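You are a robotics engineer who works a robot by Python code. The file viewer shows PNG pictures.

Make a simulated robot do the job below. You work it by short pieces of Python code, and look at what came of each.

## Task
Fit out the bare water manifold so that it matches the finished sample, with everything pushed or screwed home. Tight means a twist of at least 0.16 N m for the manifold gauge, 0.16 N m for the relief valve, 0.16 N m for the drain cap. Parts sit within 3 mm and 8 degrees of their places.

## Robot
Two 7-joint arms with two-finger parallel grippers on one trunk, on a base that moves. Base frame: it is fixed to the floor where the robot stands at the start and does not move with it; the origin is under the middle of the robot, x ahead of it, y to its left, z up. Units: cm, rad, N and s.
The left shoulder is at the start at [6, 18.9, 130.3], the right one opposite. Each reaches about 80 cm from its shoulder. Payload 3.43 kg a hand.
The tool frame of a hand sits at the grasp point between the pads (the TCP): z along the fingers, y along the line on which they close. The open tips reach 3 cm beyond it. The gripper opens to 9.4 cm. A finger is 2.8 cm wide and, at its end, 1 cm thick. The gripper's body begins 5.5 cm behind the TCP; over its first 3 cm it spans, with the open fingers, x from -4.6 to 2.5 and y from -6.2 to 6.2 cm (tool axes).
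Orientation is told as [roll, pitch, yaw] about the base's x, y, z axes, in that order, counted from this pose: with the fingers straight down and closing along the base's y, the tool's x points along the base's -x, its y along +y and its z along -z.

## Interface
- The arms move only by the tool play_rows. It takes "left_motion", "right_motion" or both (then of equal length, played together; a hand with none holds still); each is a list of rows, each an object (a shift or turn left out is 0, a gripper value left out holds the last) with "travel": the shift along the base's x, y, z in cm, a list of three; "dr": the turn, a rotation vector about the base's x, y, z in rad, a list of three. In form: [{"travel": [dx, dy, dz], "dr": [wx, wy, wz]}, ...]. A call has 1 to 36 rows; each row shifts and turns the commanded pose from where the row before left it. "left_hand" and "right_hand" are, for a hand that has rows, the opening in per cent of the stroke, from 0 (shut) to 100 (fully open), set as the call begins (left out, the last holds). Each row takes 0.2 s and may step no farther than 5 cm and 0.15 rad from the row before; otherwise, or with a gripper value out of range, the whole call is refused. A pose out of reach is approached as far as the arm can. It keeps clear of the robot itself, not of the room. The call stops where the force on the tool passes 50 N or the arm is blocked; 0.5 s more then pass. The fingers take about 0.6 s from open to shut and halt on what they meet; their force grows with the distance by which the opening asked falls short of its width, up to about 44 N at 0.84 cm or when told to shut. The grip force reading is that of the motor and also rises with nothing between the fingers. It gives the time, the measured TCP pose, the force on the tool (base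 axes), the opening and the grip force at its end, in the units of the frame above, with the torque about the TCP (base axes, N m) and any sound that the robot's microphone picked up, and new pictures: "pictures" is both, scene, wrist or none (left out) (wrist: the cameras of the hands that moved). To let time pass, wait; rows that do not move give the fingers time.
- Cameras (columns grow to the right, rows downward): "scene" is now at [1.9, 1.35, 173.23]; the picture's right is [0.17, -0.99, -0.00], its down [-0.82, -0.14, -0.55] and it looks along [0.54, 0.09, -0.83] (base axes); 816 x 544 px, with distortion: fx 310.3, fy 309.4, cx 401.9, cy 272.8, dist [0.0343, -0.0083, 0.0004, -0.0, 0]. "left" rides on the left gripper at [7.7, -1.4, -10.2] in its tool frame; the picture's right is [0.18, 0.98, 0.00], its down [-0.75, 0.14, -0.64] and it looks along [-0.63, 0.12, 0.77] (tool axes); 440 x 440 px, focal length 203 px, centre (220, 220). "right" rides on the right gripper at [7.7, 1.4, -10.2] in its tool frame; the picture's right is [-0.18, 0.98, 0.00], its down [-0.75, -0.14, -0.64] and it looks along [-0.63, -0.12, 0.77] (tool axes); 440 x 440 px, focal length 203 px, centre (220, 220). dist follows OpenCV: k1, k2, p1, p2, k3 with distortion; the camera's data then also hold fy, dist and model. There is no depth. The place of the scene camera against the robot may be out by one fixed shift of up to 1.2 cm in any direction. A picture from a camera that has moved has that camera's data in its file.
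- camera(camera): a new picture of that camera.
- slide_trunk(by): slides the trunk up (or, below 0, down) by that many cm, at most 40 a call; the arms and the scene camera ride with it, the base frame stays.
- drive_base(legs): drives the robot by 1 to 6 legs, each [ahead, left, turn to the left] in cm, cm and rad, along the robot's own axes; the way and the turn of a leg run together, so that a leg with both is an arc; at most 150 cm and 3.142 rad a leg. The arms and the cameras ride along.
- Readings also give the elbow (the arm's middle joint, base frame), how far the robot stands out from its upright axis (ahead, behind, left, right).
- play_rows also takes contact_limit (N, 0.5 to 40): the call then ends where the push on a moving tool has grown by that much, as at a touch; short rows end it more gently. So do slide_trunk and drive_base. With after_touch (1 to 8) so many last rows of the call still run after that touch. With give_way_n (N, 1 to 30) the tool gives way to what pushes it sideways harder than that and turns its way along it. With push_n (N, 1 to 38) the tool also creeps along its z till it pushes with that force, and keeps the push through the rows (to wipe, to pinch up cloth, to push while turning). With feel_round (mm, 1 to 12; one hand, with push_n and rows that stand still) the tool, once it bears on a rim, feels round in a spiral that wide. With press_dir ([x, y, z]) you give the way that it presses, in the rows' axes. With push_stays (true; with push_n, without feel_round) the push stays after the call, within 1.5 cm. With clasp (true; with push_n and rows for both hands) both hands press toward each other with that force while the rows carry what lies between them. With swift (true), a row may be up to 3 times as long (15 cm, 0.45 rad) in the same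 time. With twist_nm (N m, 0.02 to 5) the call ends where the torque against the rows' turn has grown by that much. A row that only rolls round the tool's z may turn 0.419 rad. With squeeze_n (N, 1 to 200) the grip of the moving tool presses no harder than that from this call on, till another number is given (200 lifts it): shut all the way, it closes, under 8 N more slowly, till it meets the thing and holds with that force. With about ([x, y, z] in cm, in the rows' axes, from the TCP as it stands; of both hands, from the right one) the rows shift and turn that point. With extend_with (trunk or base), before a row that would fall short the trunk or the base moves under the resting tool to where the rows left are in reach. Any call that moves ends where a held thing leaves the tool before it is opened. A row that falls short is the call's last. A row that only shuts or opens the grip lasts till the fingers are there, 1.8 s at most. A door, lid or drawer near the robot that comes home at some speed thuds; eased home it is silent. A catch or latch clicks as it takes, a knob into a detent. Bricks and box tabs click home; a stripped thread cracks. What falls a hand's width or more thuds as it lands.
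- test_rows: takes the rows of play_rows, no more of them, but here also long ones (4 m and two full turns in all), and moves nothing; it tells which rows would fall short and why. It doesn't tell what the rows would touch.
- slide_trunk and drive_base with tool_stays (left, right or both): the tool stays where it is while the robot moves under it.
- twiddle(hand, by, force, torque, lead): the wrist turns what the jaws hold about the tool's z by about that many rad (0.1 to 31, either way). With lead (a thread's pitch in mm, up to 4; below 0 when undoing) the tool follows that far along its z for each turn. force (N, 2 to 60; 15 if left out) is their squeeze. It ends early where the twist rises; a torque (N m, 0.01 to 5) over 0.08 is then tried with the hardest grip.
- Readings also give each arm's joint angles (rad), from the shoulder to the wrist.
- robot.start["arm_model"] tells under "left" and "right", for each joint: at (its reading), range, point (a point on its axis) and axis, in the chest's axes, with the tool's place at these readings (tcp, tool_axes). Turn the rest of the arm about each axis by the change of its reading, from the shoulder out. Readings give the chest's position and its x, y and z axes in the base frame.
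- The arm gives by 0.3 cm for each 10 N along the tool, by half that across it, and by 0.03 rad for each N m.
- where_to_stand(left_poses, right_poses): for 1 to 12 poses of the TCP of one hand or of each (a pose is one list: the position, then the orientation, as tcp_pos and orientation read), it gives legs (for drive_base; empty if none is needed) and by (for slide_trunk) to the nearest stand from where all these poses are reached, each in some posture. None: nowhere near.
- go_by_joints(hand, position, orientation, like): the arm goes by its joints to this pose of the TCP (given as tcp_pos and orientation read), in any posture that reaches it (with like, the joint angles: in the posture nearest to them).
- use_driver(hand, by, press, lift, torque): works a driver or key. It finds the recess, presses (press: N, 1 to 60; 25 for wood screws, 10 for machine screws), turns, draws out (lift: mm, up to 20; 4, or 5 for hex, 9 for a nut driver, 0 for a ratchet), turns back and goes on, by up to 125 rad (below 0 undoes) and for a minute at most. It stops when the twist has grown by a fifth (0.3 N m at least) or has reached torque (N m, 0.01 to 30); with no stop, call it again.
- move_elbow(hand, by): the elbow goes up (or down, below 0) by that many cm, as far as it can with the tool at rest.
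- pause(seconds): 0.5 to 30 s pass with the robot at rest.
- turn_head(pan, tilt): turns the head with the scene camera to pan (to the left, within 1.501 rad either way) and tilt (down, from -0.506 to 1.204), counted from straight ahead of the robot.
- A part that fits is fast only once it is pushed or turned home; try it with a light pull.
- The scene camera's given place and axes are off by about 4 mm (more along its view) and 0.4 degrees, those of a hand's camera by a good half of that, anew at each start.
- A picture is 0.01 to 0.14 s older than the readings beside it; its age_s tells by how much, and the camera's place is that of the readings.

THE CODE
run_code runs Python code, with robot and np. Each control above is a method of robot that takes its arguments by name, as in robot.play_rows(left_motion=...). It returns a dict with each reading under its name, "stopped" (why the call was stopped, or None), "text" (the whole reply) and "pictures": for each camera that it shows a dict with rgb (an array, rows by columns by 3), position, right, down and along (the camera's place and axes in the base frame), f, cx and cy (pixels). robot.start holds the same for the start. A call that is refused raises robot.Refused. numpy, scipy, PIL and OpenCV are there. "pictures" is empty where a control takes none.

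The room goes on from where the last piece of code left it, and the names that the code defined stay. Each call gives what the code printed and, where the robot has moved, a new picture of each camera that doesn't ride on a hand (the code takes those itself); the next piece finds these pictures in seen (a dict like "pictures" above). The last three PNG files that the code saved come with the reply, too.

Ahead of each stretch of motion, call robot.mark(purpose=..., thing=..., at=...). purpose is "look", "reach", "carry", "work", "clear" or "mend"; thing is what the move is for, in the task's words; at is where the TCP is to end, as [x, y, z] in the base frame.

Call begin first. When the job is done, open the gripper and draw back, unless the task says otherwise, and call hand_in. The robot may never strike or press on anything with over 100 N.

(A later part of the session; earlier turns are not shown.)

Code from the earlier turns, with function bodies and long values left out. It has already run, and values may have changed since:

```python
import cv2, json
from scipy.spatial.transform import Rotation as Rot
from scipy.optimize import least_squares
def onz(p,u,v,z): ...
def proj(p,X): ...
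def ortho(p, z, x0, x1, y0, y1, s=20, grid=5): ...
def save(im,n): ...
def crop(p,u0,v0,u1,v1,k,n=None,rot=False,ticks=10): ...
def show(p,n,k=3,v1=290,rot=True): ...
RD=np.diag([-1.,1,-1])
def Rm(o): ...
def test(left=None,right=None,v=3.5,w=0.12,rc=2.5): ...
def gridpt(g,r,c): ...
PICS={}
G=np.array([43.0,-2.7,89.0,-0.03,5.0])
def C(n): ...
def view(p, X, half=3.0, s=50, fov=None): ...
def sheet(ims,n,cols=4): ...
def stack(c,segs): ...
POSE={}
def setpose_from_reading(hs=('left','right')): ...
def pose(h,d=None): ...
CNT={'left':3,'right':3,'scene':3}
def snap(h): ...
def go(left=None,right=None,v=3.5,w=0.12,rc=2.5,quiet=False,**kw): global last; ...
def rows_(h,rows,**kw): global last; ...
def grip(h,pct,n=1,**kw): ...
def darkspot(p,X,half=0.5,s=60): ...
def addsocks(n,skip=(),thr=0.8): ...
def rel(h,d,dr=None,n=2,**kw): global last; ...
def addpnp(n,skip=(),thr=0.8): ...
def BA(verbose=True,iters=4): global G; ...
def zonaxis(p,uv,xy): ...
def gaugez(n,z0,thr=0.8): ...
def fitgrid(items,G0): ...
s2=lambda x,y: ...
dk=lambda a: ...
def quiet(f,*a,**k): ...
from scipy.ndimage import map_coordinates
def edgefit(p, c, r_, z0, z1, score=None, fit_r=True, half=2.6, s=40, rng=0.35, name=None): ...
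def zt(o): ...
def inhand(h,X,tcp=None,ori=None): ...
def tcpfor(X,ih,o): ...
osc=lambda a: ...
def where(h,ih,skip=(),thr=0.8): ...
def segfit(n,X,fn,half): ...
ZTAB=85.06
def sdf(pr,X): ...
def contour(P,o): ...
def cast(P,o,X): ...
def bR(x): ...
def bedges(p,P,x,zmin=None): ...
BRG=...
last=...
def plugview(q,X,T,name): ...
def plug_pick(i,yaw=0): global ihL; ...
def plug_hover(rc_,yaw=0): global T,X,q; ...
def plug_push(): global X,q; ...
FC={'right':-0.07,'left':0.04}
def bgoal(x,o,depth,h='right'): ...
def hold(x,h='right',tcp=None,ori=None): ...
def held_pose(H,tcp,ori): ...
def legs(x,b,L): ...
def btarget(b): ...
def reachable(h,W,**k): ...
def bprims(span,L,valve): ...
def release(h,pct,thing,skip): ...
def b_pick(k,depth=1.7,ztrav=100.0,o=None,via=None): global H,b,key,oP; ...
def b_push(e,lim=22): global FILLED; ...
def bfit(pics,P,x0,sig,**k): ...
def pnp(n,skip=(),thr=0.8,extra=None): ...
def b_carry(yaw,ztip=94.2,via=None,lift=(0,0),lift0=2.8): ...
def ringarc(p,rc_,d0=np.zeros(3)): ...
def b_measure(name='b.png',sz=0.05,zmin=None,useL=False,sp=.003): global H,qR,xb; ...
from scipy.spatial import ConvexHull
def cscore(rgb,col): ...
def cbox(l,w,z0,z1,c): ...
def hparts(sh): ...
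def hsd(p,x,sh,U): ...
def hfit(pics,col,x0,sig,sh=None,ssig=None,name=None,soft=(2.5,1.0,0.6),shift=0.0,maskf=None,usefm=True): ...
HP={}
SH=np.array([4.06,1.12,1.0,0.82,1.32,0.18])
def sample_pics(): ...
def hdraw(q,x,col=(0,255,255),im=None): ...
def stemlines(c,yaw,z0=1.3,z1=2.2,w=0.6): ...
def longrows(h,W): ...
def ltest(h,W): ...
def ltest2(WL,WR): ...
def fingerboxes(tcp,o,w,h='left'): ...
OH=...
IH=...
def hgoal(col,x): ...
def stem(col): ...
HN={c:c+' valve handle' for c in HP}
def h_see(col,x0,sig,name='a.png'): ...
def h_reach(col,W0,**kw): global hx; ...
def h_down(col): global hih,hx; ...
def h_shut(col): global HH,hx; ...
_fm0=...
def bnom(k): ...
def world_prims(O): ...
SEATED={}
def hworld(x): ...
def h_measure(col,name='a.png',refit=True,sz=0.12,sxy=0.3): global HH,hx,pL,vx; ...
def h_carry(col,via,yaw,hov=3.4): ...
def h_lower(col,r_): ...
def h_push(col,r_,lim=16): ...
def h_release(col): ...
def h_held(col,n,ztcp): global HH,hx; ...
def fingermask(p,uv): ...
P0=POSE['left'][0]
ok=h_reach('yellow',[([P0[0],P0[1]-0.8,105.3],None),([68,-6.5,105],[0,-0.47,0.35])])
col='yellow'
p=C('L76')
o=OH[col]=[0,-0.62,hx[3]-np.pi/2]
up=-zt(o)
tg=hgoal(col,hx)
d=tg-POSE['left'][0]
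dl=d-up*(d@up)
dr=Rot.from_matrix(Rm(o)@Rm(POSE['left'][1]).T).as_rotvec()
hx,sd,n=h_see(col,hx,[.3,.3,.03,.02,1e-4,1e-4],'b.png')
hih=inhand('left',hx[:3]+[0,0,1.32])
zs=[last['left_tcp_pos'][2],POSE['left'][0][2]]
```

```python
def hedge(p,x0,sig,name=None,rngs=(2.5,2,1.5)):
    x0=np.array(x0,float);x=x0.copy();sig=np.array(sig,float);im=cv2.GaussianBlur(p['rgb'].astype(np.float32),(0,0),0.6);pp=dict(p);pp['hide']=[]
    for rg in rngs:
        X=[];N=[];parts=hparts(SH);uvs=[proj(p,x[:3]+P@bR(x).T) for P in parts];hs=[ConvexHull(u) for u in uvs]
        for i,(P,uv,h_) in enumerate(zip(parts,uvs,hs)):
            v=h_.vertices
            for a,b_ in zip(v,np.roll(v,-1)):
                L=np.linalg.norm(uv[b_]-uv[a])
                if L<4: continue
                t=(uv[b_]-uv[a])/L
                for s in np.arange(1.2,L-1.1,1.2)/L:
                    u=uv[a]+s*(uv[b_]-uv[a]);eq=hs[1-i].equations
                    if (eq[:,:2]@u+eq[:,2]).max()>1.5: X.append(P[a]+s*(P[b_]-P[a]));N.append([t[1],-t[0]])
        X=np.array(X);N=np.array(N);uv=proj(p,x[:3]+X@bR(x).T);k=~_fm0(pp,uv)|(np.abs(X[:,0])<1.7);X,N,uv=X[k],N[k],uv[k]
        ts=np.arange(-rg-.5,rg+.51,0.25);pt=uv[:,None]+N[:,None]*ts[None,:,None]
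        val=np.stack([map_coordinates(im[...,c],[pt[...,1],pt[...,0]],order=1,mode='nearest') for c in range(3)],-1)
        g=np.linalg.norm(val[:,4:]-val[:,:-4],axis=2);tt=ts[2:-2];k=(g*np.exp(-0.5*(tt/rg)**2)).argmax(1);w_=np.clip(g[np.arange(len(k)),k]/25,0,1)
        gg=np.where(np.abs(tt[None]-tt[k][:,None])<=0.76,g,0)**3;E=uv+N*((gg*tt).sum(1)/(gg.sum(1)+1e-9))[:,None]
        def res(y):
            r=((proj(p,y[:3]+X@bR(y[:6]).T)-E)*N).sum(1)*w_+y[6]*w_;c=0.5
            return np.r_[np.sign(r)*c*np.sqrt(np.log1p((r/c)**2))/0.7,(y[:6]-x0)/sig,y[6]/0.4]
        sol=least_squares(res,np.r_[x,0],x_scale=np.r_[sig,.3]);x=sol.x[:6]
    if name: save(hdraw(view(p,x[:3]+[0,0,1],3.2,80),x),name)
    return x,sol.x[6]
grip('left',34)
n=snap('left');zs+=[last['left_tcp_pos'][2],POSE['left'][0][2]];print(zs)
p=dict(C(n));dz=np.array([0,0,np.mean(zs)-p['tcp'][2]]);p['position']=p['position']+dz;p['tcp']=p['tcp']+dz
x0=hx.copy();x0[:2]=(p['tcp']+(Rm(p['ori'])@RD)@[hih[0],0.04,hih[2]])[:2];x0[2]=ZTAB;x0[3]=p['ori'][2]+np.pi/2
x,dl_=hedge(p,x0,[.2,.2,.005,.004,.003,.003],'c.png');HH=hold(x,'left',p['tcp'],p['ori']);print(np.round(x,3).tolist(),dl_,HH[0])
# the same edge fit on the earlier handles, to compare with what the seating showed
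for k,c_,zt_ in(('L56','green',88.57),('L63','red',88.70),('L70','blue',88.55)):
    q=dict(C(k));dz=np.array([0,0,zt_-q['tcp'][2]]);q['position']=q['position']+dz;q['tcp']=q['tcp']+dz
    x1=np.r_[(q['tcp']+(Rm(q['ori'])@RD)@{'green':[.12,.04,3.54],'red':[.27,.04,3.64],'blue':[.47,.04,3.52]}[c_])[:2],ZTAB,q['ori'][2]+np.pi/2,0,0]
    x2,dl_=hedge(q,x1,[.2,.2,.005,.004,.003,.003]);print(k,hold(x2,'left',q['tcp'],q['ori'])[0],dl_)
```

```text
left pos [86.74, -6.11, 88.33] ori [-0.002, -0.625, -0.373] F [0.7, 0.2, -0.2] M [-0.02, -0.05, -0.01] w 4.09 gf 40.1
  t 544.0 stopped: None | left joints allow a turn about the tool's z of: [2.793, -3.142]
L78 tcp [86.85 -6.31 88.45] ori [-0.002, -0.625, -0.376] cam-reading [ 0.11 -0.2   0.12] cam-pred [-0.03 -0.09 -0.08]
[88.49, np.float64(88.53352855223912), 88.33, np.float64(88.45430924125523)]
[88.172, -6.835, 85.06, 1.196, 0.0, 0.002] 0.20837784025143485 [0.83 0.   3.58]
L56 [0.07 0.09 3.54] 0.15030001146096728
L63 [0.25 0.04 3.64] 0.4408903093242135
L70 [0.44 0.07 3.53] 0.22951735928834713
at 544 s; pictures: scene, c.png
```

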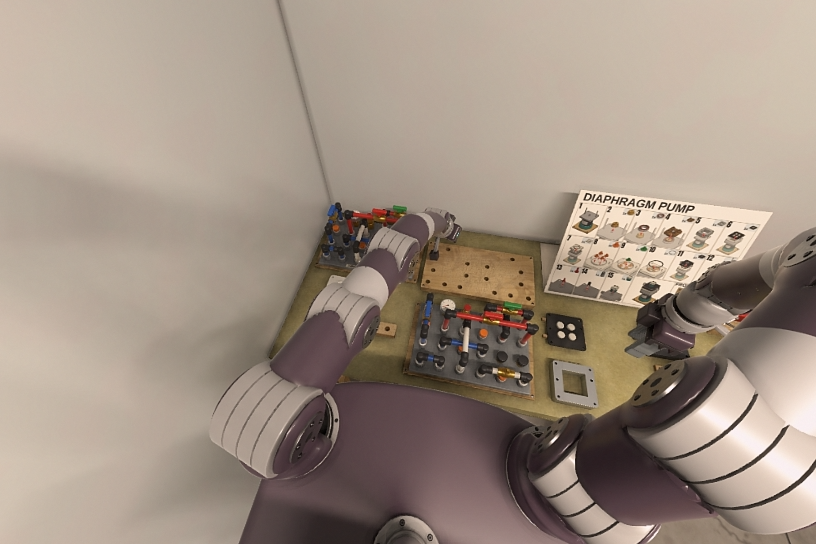

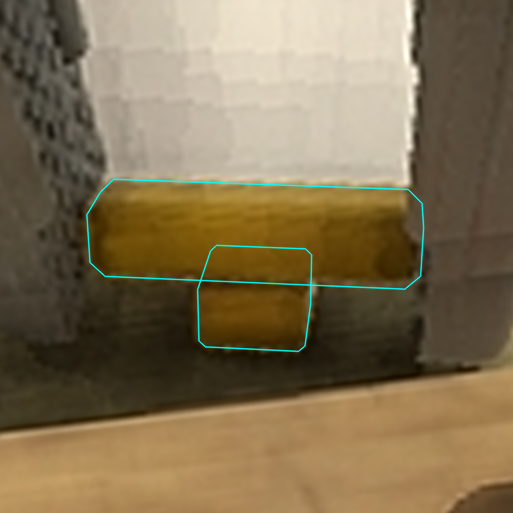

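```python
def barlen(k,ihub):
    q=C(k);R=Rm(q['ori'])@RD;c=q['tcp']+R@ihub+[0,0,1.32];ey=R[:,1];ez=np.array([0,0,1.]);d=c-q['position'];d/=np.linalg.norm(d);eu=np.cross(ey,d);eu/=np.linalg.norm(eu)
    a=np.arange(-2.5,2.5,0.01);out=[]
    im=cv2.GaussianBlur(q['rgb'].astype(np.float32),(0,0),0.5)
    prof=np.mean([np.stack([map_coordinates(im[...,ch],proj(q,c+a[:,None]*ey+eu*b_).T[::-1],order=1) for ch in range(3)],1) for b_ in np.linspace(-.15,.15,7)],0)
    ch=prof/prof.sum(1,keepdims=True)
    for s in(-1,1):
        ins=prof[(s*a>1.65)&(s*a<1.8)].mean(0);outs=prof[(s*a>2.25)&(s*a<2.35)].mean(0);v=outs-ins;v=v-v@np.ones(3)/3
        f=((prof-ins)@v)/((outs-ins)@v);m=(s*a>1.8)&(s*a<2.25);out.append(s*(2.25-(f[m]).sum()*0.01))
    return np.round(out,3),round(out[1]-out[0],3),round(float(np.linalg.norm(c-q['position'])),2)
for k,ih in(('L55',[.12,.11,3.54]),('L62',[.27,.14,3.64]),('L69',[.47,.02,3.54]),('L77',[.90,.13,3.62])): print(k,barlen(k,np.array(ih)))
q=dict(C('L77'))
x1=np.array([88.1,-6.6,ZTAB,1.196,0,0]);x2,dl_=hedge(q,x1,[.3,.3,.005,.004,.003,.003],'a.png');print('z fixed',hold(x2,'left',q['tcp'],q['ori'])[0],x2,dl_)
x2,dl_=hedge(q,x2,[.5,.5,.3,.004,.003,.003],'b.png');print('z free',hold(x2,'left',q['tcp'],q['ori'])[0],x2,dl_)
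for k,c_,ih in(('L55','green',[.12,.11,3.54]),('L62','red',[.27,.14,3.64]),('L69','blue',[.47,.02,3.54])):
    q=C(k);x1=np.r_[(q['tcp']+(Rm(q['ori'])@RD)@ih),q['ori'][2]+np.pi/2,0,0];x2,dl_=hedge(q,x1,[.5,.5,.3,.004,.003,.003]);print(k,ih,hold(x2,'left',q['tcp'],q['ori'])[0],dl_)
```

```text
L55 (array([-2.07,  2.11]), np.float64(4.174), 14.69)
L62 (array([-2.03,  2.12]), np.float64(4.153), 14.7)
L69 (array([-2.06,  2.11]), np.float64(4.173), 14.65)
L77 (array([-1.94,  2.1 ]), np.float64(4.032), 14.85)
z fixed [0.87 0.15 3.66] [88.27 -6.59 85.06  1.2   0.   -0.  ] 0.15990054528206527
z free [0.9  0.14 3.59] [88.2  -6.57 85.09  1.19  0.   -0.  ] 0.09183459645829829
L55 [0.12, 0.11, 3.54] [0.05 0.14 3.59] 0.35663774111841207
L62 [0.27, 0.14, 3.64] [0.43 0.09 3.39] 0.21911331825254657
L69 [0.47, 0.02, 3.54] [0.59 0.   3.36] 0.08976283586882969
at 544 s; pictures: a.png, b.png
```

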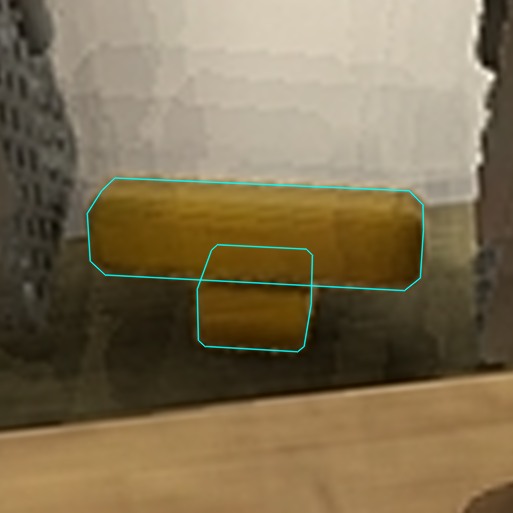

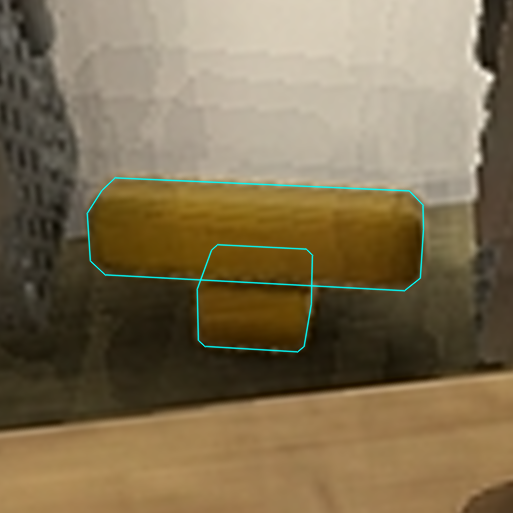

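```python
HH=(np.array([0.84,0.04,3.61]),HH[1])
s=stem('yellow');o2=Rot.from_matrix(Rm([0,0,s[3]])@HH[1].T@RD).as_euler('xyz');tY=tcpfor(s[:3]+[0,0,3.6],HH[0],o2);print(o2,tY)
P0,o=POSE['left']
W=[(P0+[-0.6,0.25,2.5],None),(P0-zt(o)*7.5,None),([75,-11,104],[0,-0.62,-0.25]),([65,-19,106.3],o2),([tY[0]+12,tY[1],106.3],o2)]
if reachable('left',W+[(tY+[12,0,-2.6],None)],rc=2.5):
    robot.mark(purpose='carry',thing=HN['yellow'],at=(tY-[0,0,2.15]).tolist())
    go(left=W,v=3.6,rc=2.5)
    if not last['stopped']:
        last=robot.drive_base(legs=[[-12,0,0]]);print(last['text']);setpose_from_reading()
        n=snap('left');show(PICS[n],'r.png')
```

```text
[ 0.   -0.63 -0.04] [ 41.28 -22.58  99.44]
left pos [52.94, -22.3, 106.36] ori [-0.001, -0.621, -0.031] F [-0.4, 1.0, -0.4] M [-0.01, 0.05, -0.01] w 4.09 gf 39.7
  t 547.9 stopped: None | left joints allow a turn about the tool's z of: [5.061, -1.396]
time_s: 549.8
left_tcp_pos: [41.27, -22.47, 106.34]
left_orientation: [-0.001, -0.621, -0.031]
left_force: [0.4, -1.0, 0.2]
left_moment: [0.01, 0.01, 0.01]
left_width: 4.09
left_finger_force: 39.5
left_joint angles: [-1.093, 0.728, -0.08, 1.887, 1.997, -0.592, -1.1]
left_elbow: [20.59, -5.69, 143.3]
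right_tcp_pos: [38.02, -46.29, 104.87]
right_orientation: [0.003, 0.004, 1.2]
right_force: [0.0, 0.1, 0.2]
right_moment: [-0.01, 0.04, -0.02]
right_width: 3.12
right_finger_force: 0.0
right_joint angles: [0.691, 0.405, 0.232, 1.925, -0.009, 0.579, -1.887]
right_elbow: [24.05, -34.54, 145.99]
trunk travel left (down, up): [-78.2, 20.8]
robot x, y, heading: [4.17, -3.68, -0.0]
stands out: [39.9, 26.0, 27.9, 51.6]
chest position: [4.21, -4.34, 121.05]
chest axes: [[1.0, -0.0019, -0.0011], [0.0019, 1.0, 0.0018], [0.0011, -0.0018, 1.0]]
head pan, tilt: [0.171, 0.983]
L79 tcp [ 41.32 -22.42 106.38] ori [0.001, -0.621, -0.033] cam-reading [0.05 0.05 0.04] cam-pred [0.05 0.05 0.04]
at 550 s; pictures: scene, r.png
```

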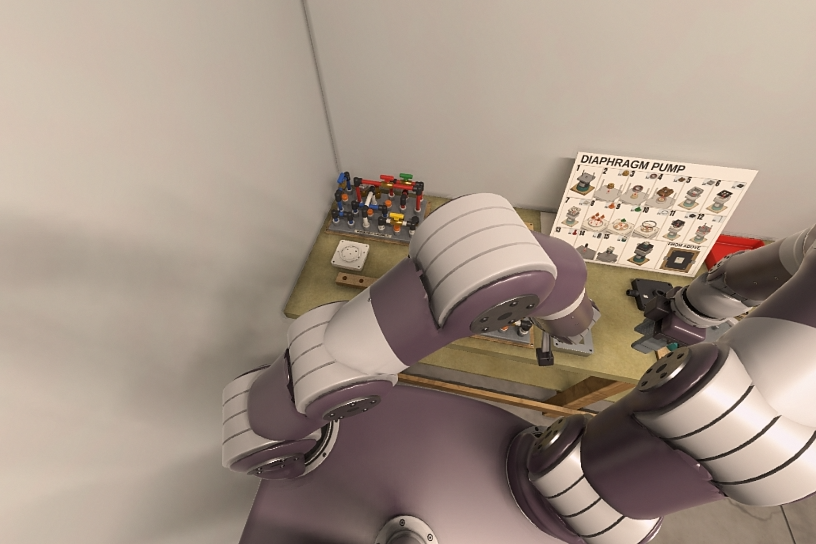

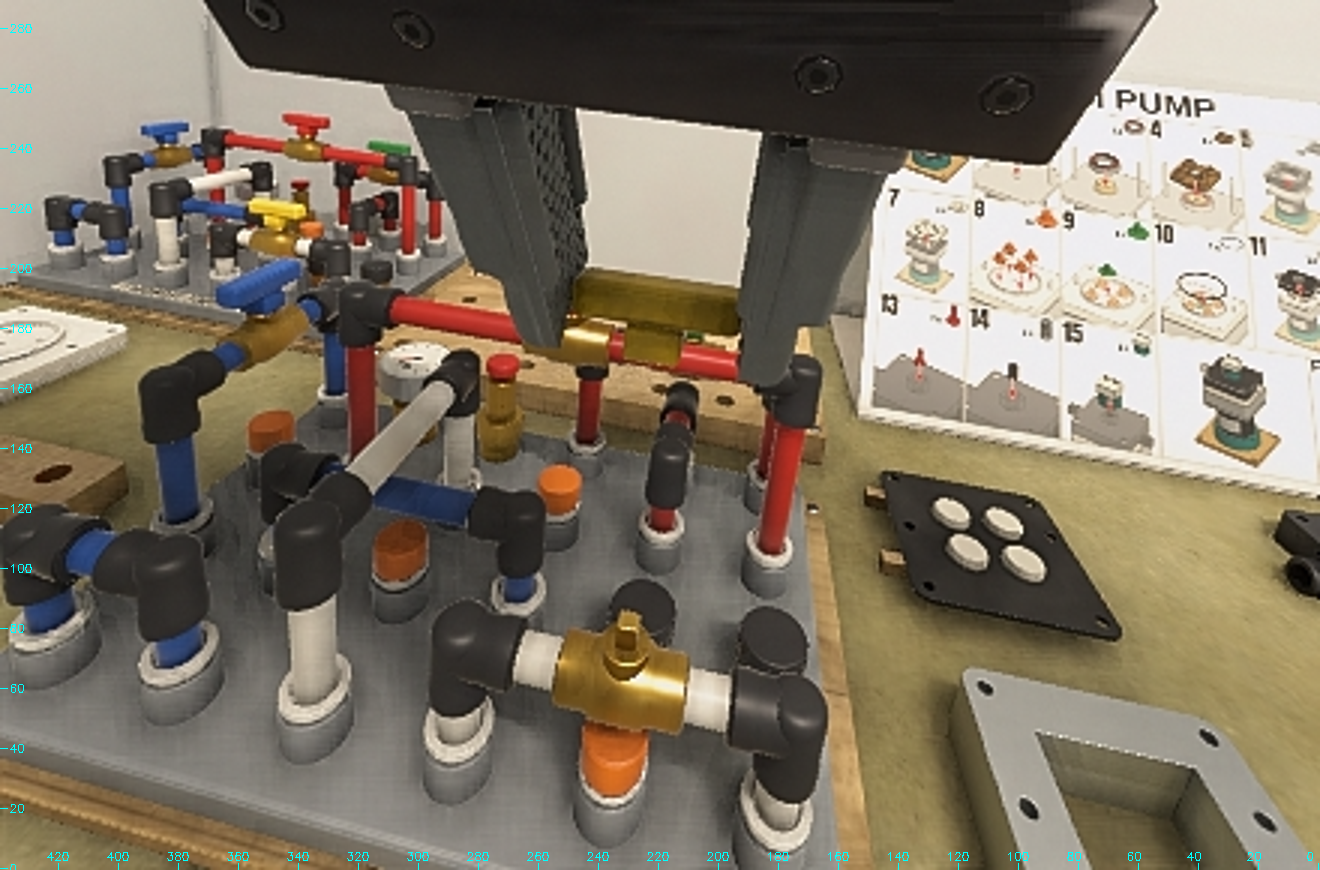

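```python
r_=h_measure('yellow',refit=False,sxy=0.6)
x2,dl_=hedge(pL,hx,[.05,.05,.03,.004,.02,.003]);print('in-hand edge check',np.round(x2-hx,3),dl_)
e,dy=r_
if np.linalg.norm(e[:2])<0.8:
    d=np.array([e[0],e[1],e[2]+3.4]);P0=POSE['left'][0]
    if reachable('left',[(P0+d,None),(P0+d-[0,0,2.6],None)]):
        rel('left',d,[0,0,dy*0.8] if abs(dy)>0.012 else None,n=4)
        r_=h_measure('yellow',refit=False)
```

```text
L80 tcp [ 41.32 -22.42 106.38] ori [0.001, -0.621, -0.033] cam-reading [0.05 0.05 0.04] cam-pred [0. 0. 0.]
   manifold off [0.122, -0.033, -0.053, -0.001, 0.0, 0.0] [0.01 0.01 0.02] valve vs manifold [-0.002, -0.001, -0.002, 0.003, 0.001, 0.001]
   hub to stem xy [ 0.09 -0.2 ] hub bottom over axis 10.589 yaw -0.002
in-hand edge check [ 0.02 -0.02  0.03  0.    0.01  0.  ] 0.08916999632431699
left pos [41.17, -22.71, 99.2] ori [-0.001, -0.621, -0.031] F [0.1, 0.6, -0.2] M [0.01, -0.01, 0.01] w 4.09 gf 39.3
  t 551.0 stopped: None | left joints allow a turn about the tool's z of: [2.094, -4.538]
L81 tcp [ 41.37 -22.73  99.2 ] ori [-0.001, -0.623, -0.03] cam-reading [ 0.2  -0.02 -0.  ] cam-pred [-0.04 -0.1   0.01]
   manifold off [-0.01, -0.033, -0.084, 0.0, 0.0, 0.001] [0.01 0.01 0.01] valve vs manifold [0.024, -0.006, -0.008, -0.0, 0.0, 0.002]
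   hub to stem xy [-0.07  0.1 ] hub bottom over axis 3.448 yaw -0.006
at 551 s; pictures: scene, b.png, a.png
```

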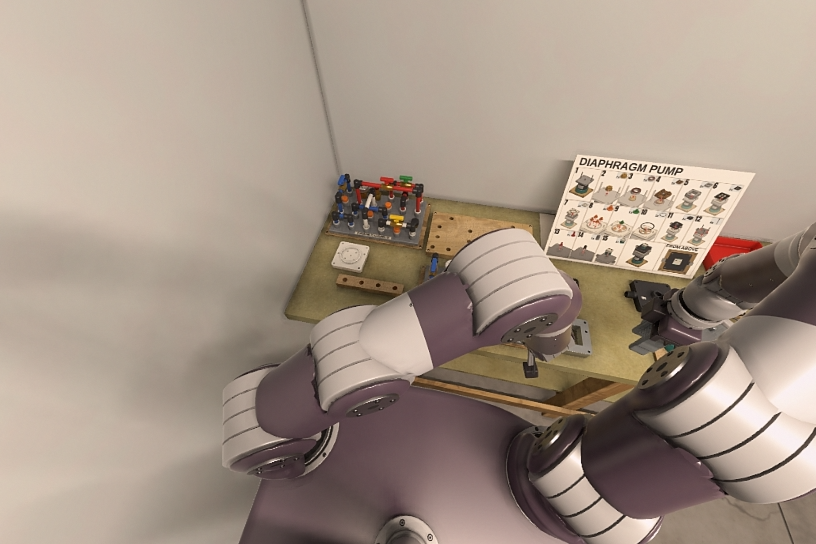

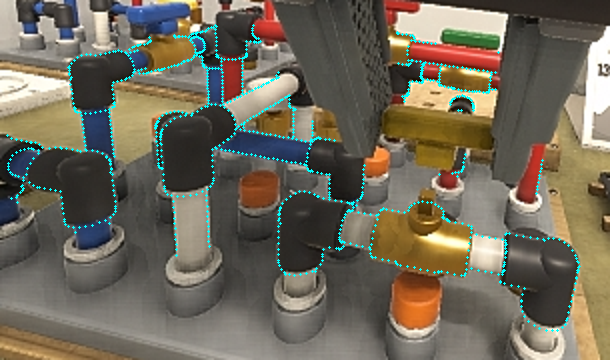

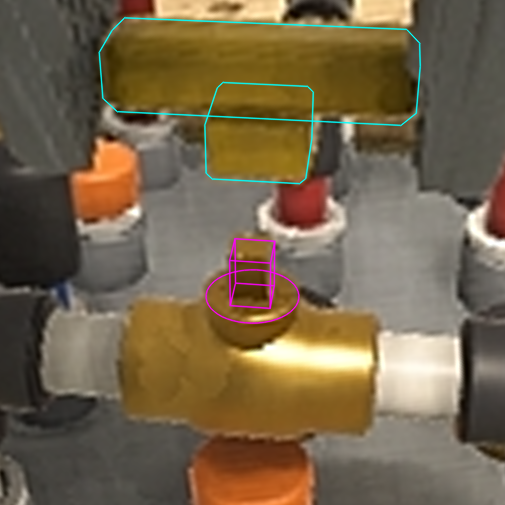

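```python
r_=h_lower('yellow',r_)
if np.linalg.norm(r_[0][:2])<0.15: r2,txt=h_push('yellow',r_)
```

```text
left pos [41.05, -22.49, 98.07] ori [-0.001, -0.621, -0.031] F [0.8, -0.3, 0.4] M [-0.02, 0.02, 0.01] w 4.09 gf 39.9
  t 551.8 stopped: None | left joints allow a turn about the tool's z of: [2.269, -4.363]
L82 tcp [ 41.32 -22.58  98.19] ori [-0.002, -0.622, -0.031] cam-reading [ 0.27 -0.09  0.12] cam-pred [0.01 0.06 0.09]
   in-hand change [-0.064, -0.02, -0.1, 0.002, 0.265, 0.004]
   manifold off [0.074, -0.003, 0.016, -0.003, -0.001, 0.001] [0.01 0.01 0.01] valve vs manifold [-0.01, 0.008, -0.001, 0.001, 0.0, 0.002]
   hub to stem xy [0.03 0.  ] hub bottom over axis 2.332 yaw -0.005
left pos [41.06, -22.43, 97.31] ori [0.004, -0.619, -0.037] F [-3.3, -0.7, 2.7] M [0.11, -0.04, -0.06] w 4.09 gf 39.6
  t 554.9 stopped: stopped in row 13 (left hand): the force on the tool changed by as much as was asked; the commanded pose now lies on the row's line, as far along as the tool got | left joints allow a turn about the tool's z of: [2.269, -4.363] / heard: snap / stopped in row 13 (left hand): the force on the tool changed by as much as was asked; the commanded pose now lies on the row's line, as far along as the tool got
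L83 tcp [ 41.14 -22.47  97.24] ori [0.005, -0.621, -0.038] cam-reading [ 0.08 -0.04 -0.07] cam-pred [ 0.08 -0.04 -0.07]
   in-hand change [-0.293, -0.039, -0.016, 0.002, 0.222, 0.008]
   manifold off [-0.005, 0.086, -0.04, -0.002, 0.0, 0.0] [0.01 0.01 0.01] valve vs manifold [0.01, -0.005, -0.014, 0.004, -0.0, 0.002]
   hub to stem xy [ 0.15 -0.04] hub bottom over axis 1.447 yaw 0.0
at 555 s; pictures: scene, a.png, b.png, c.png
```

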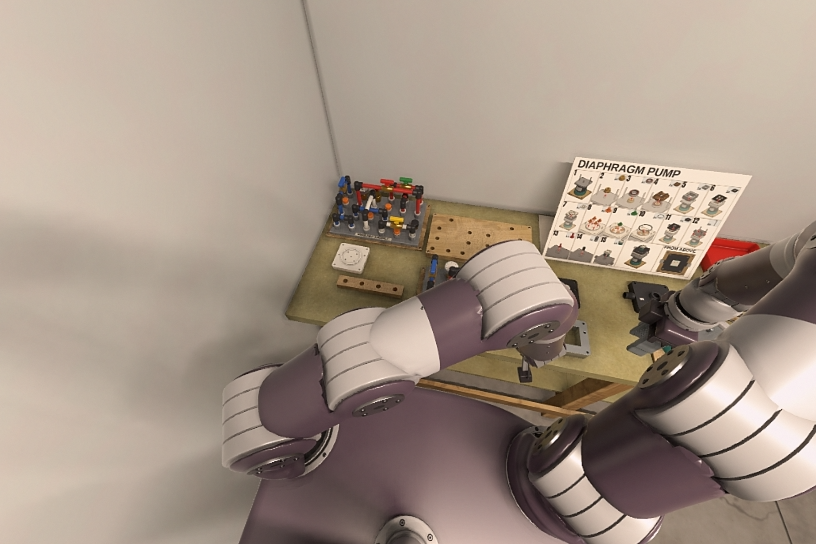

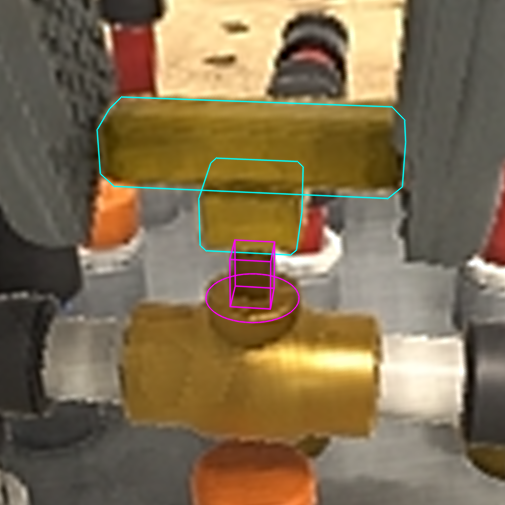

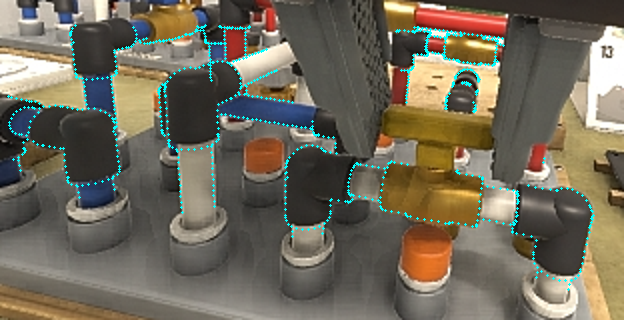

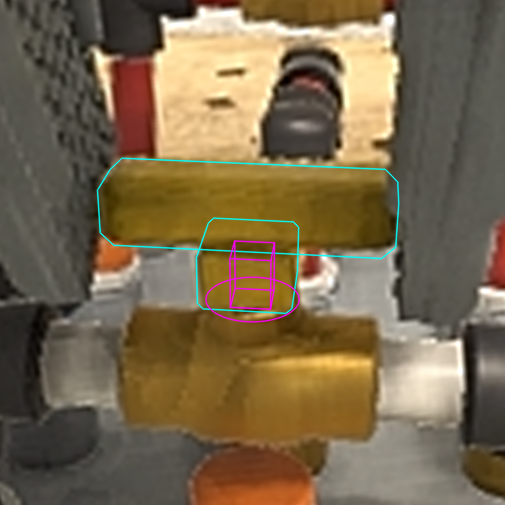

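```python
h_release('yellow');nrel='L%d'%(CNT['left']-1)
P0=POSE['left'][0];END=[40,10,110]
W=[(P0+[-0.5,0,6],None),([39,-14,109],[0,-0.52,-0.2]),(END,[0,-0.4,-0.5])]
if reachable('left',W,rc=3):
    robot.mark(purpose='clear',thing=HN['yellow'],at=END)
    go(left=W,v=3.8,rc=3)
    n=snap('left');show(PICS[n],'r.png');show(PICS[nrel],'a.png')
    ns=snap('scene');crop(PICS[ns],300,150,620,380,4,'s.png',ticks=0)
```

```text
left pos [41.21, -22.44, 97.13] ori [-0.001, -0.62, -0.034] F [-1.0, -0.3, 0.3] M [0.0, 0.0, 0.0] w 5.18 gf 0.0
  t 555.5 stopped: None | left joints allow a turn about the tool's z of: [2.269, -4.363]
L84 tcp [ 41.27 -22.46  97.14] ori [-0.001, -0.622, -0.034] cam-reading [ 0.06 -0.02  0.01] cam-pred [ 0.13  0.01 -0.09]
left pos [40.06, 10.02, 109.92] ori [0.006, -0.4, -0.499] F [0.1, 0.4, -0.7] M [-0.02, 0.0, -0.05] w 5.18 gf 0.1
  t 559.3 stopped: None | left joints allow a turn about the tool's z of: [1.745, -5.236]
L85 tcp [ 40.19  10.03 109.97] ori [0.006, -0.4, -0.499] cam-reading [0.13 0.01 0.05] cam-pred [ 0.19  0.03 -0.03]
at 559 s; pictures: scene, r.png, a.png, s.png
```

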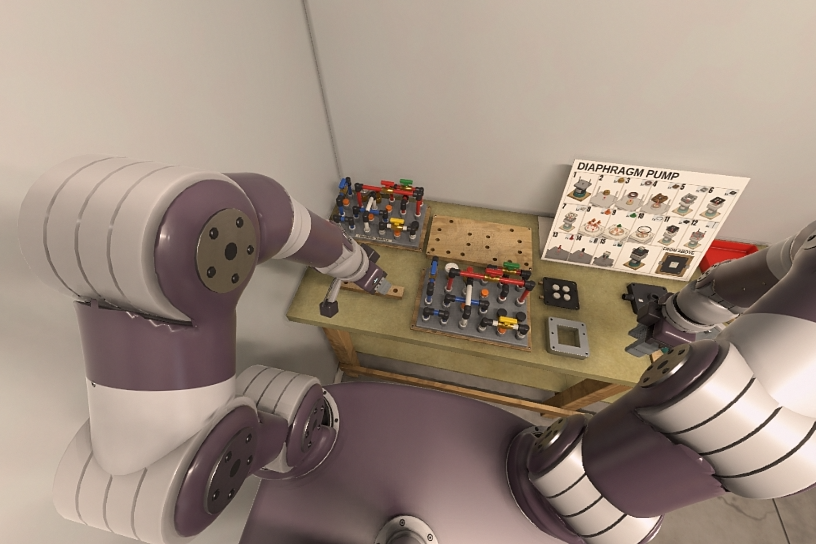

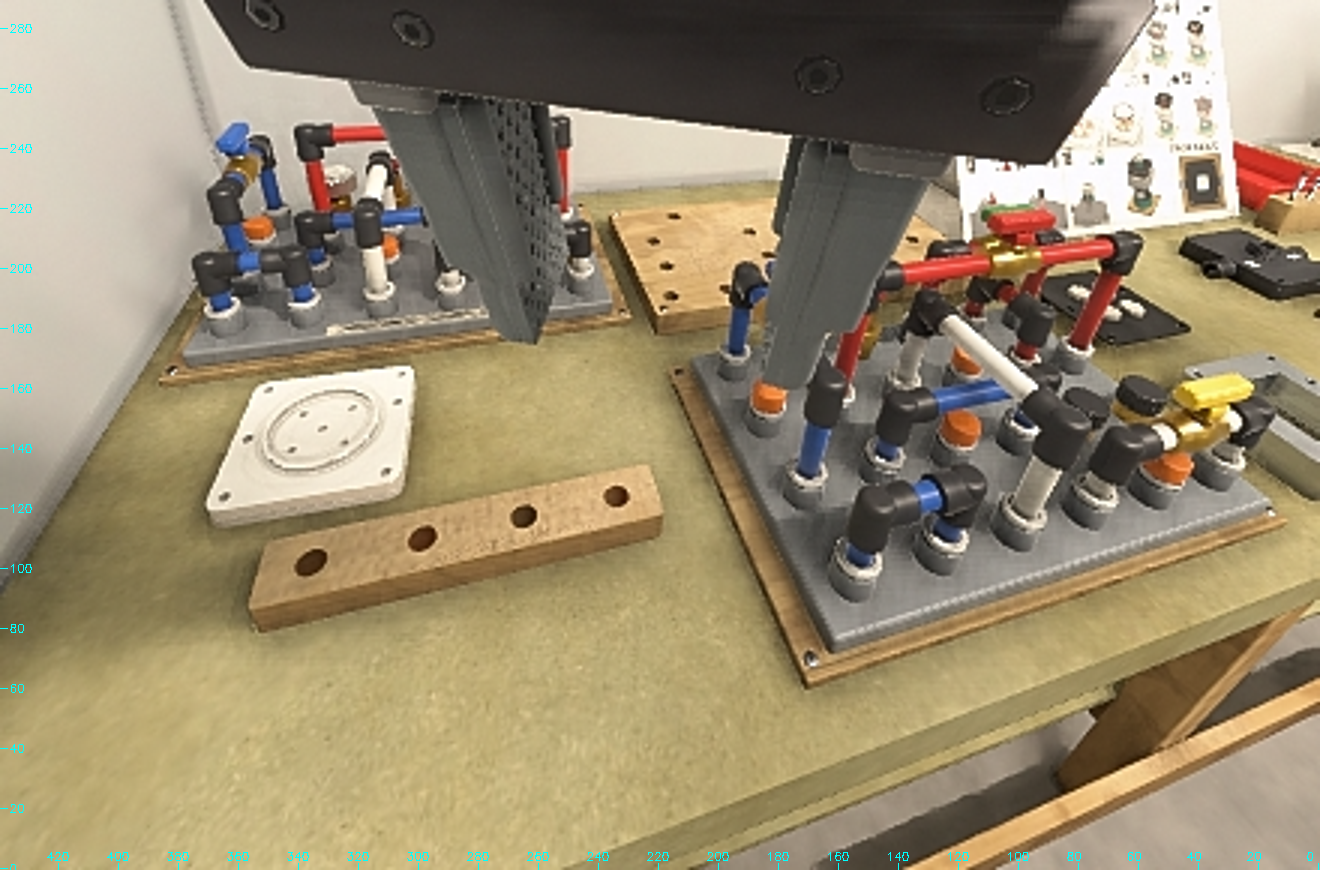

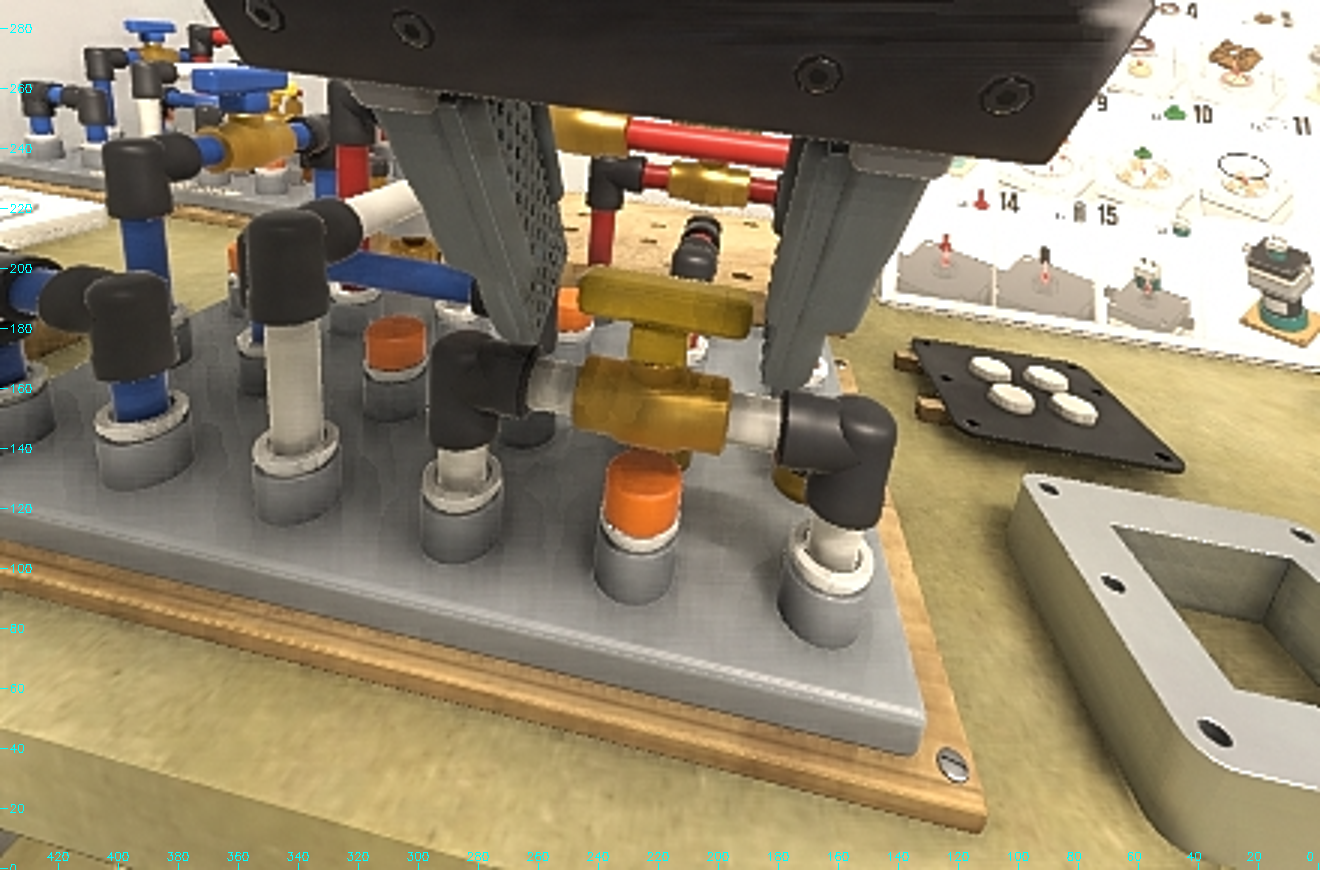

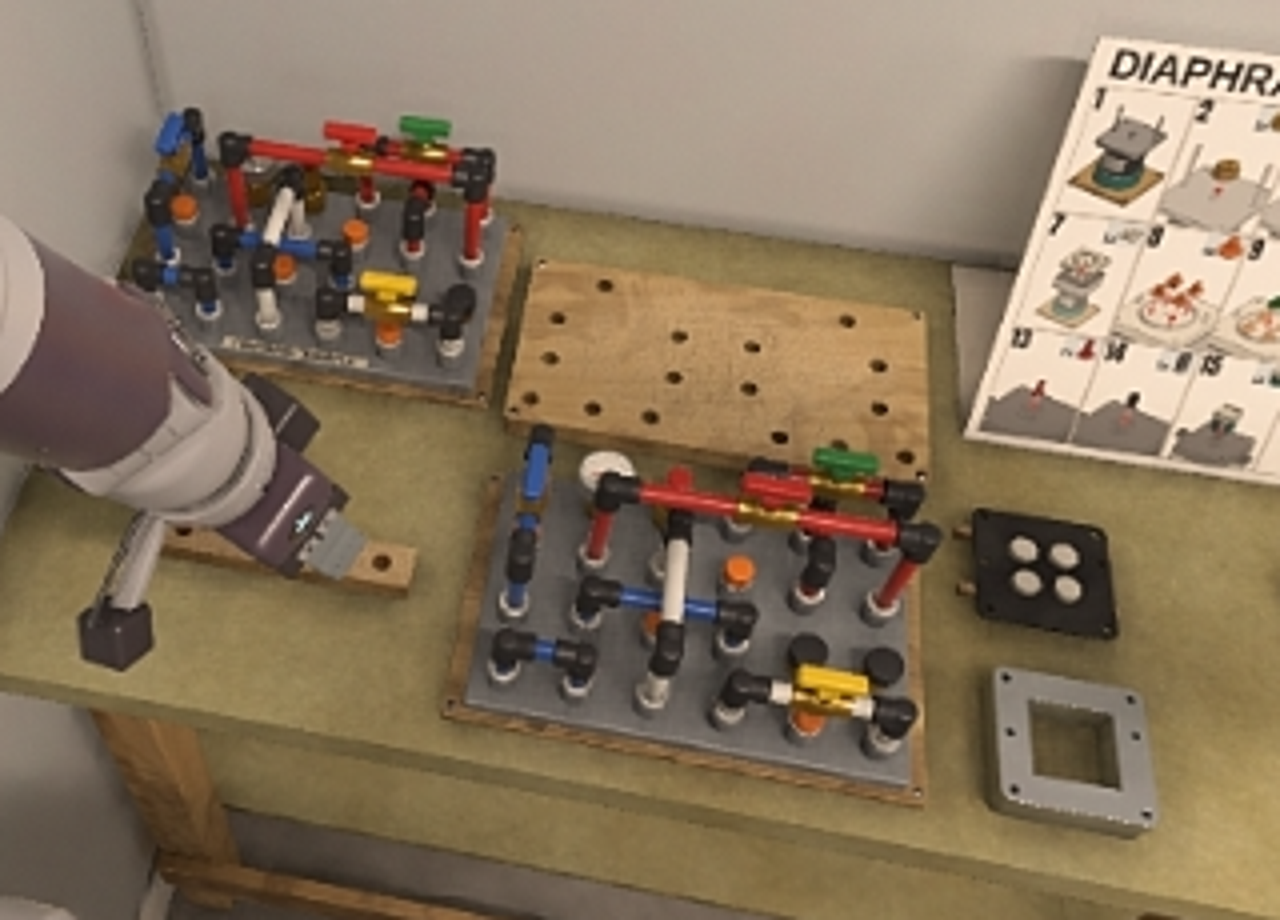

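```python
def reg(k):
    p=dict(C(k));p['hide']=sum([hworld(v) for v in SEATED.values()],[])
    if k in('L80',): p['hide']+=hworld(held_pose(HH,p['tcp'],p['ori']))
    O=np.r_[gridpt(G,1.5,2.5)[:2],94.];xw,_=bfit([p],world_prims(O),np.r_[O,0,0,0],[.3,.3,.15,.004,.003,.003],zmin=89.4)
    R=bR(xw).T;p['position']=O+R@(p['position']-xw[:3]);p['tcp']=O+R@(p['tcp']-xw[:3]);p['ori']=Rot.from_matrix(R@Rm(p['ori'])).as_euler('xyz')
    for a in('right','down','along'): p[a]=R@p[a]
    return p
PP=[reg(k) for k in('L80','L84','L85','L67')]
for k in BRG:
    x0=bnom(k);x,sd=bfit(PP,BRG[k]['P'],x0,[.2,.2,.2,.02,.007,.02],zmin=89.4,rngs=(3,2));print(k,'off',np.round(x-x0,3).tolist())
ims=[]
for c_,ks in(('yellow',(1,2)),('red',(3,2)),('blue',(0,1)),('green',(2,3))):
    for i in ks: ims.append(hdraw(view(PP[i],SEATED[c_][:3]+[0,0,0.6],3.4,44),SEATED[c_]))
sheet(ims,'a.png',4)
a=ortho(C('S2'),ZTAB+0.5,36,93,-72,37,10,grid=0);b_=ortho(C(ns),ZTAB+0.5,36,93,-72,37,10,grid=0);sheet([a,b_],'b.png',1)
print(last['left_width'],last['right_width'])
```

```text
bs off [0.012, -0.002, -0.019, 0.002, 0.005, -0.005]
wv off [0.007, -0.001, -0.011, 0.003, -0.005, 0.003]
rs off [-0.002, -0.001, 0.003, -0.001, 0.0, -0.005]
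bp off [-0.015, -0.016, -0.027, -0.001, 0.002, -0.001]
rv off [0.017, -0.003, -0.011, -0.006, 0.001, 0.001]
bv off [-0.019, -0.024, 0.034, -0.0, -0.001, -0.001]
wp off [0.034, 0.015, 0.028, 0.003, 0.002, -0.006]
rl off [-0.007, 0.0, 0.002, -0.001, -0.006, -0.0]
5.18 3.12
at 559 s; pictures: a.png, b.png
```

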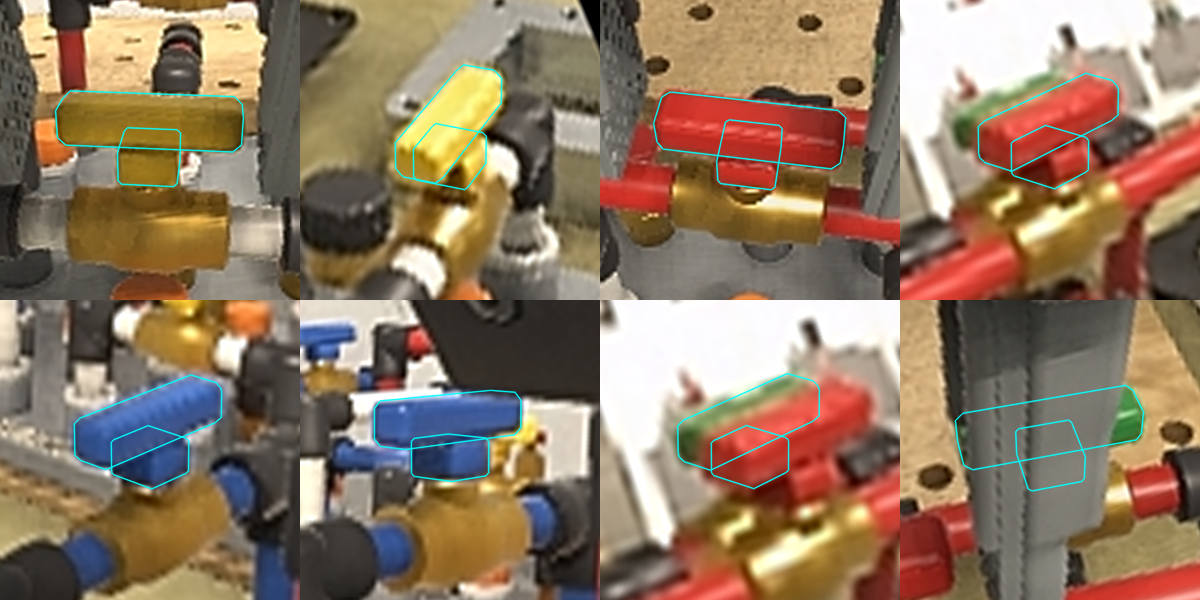

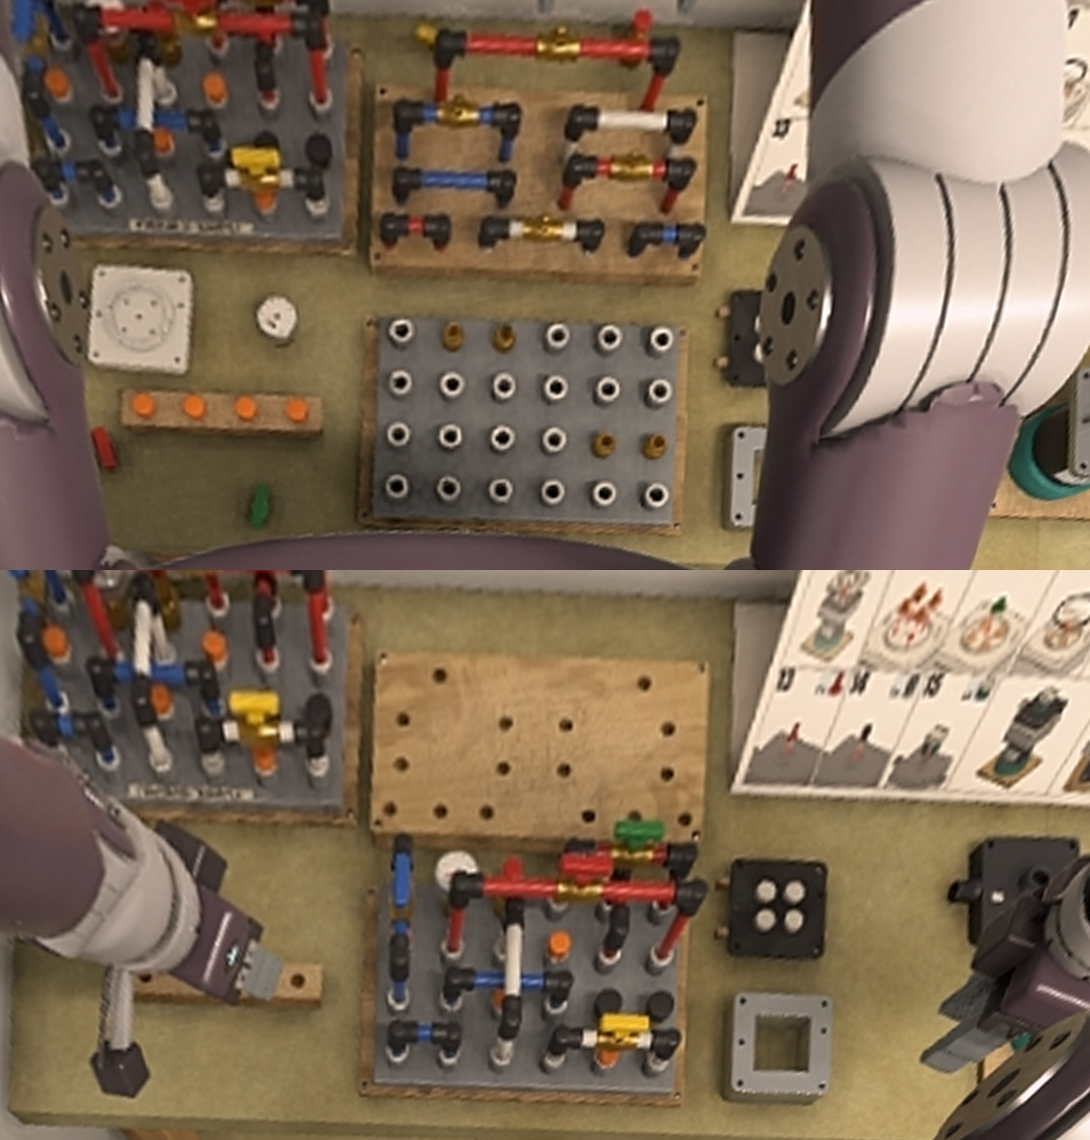

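Request:
hand_in()

```text
Handed in.
```

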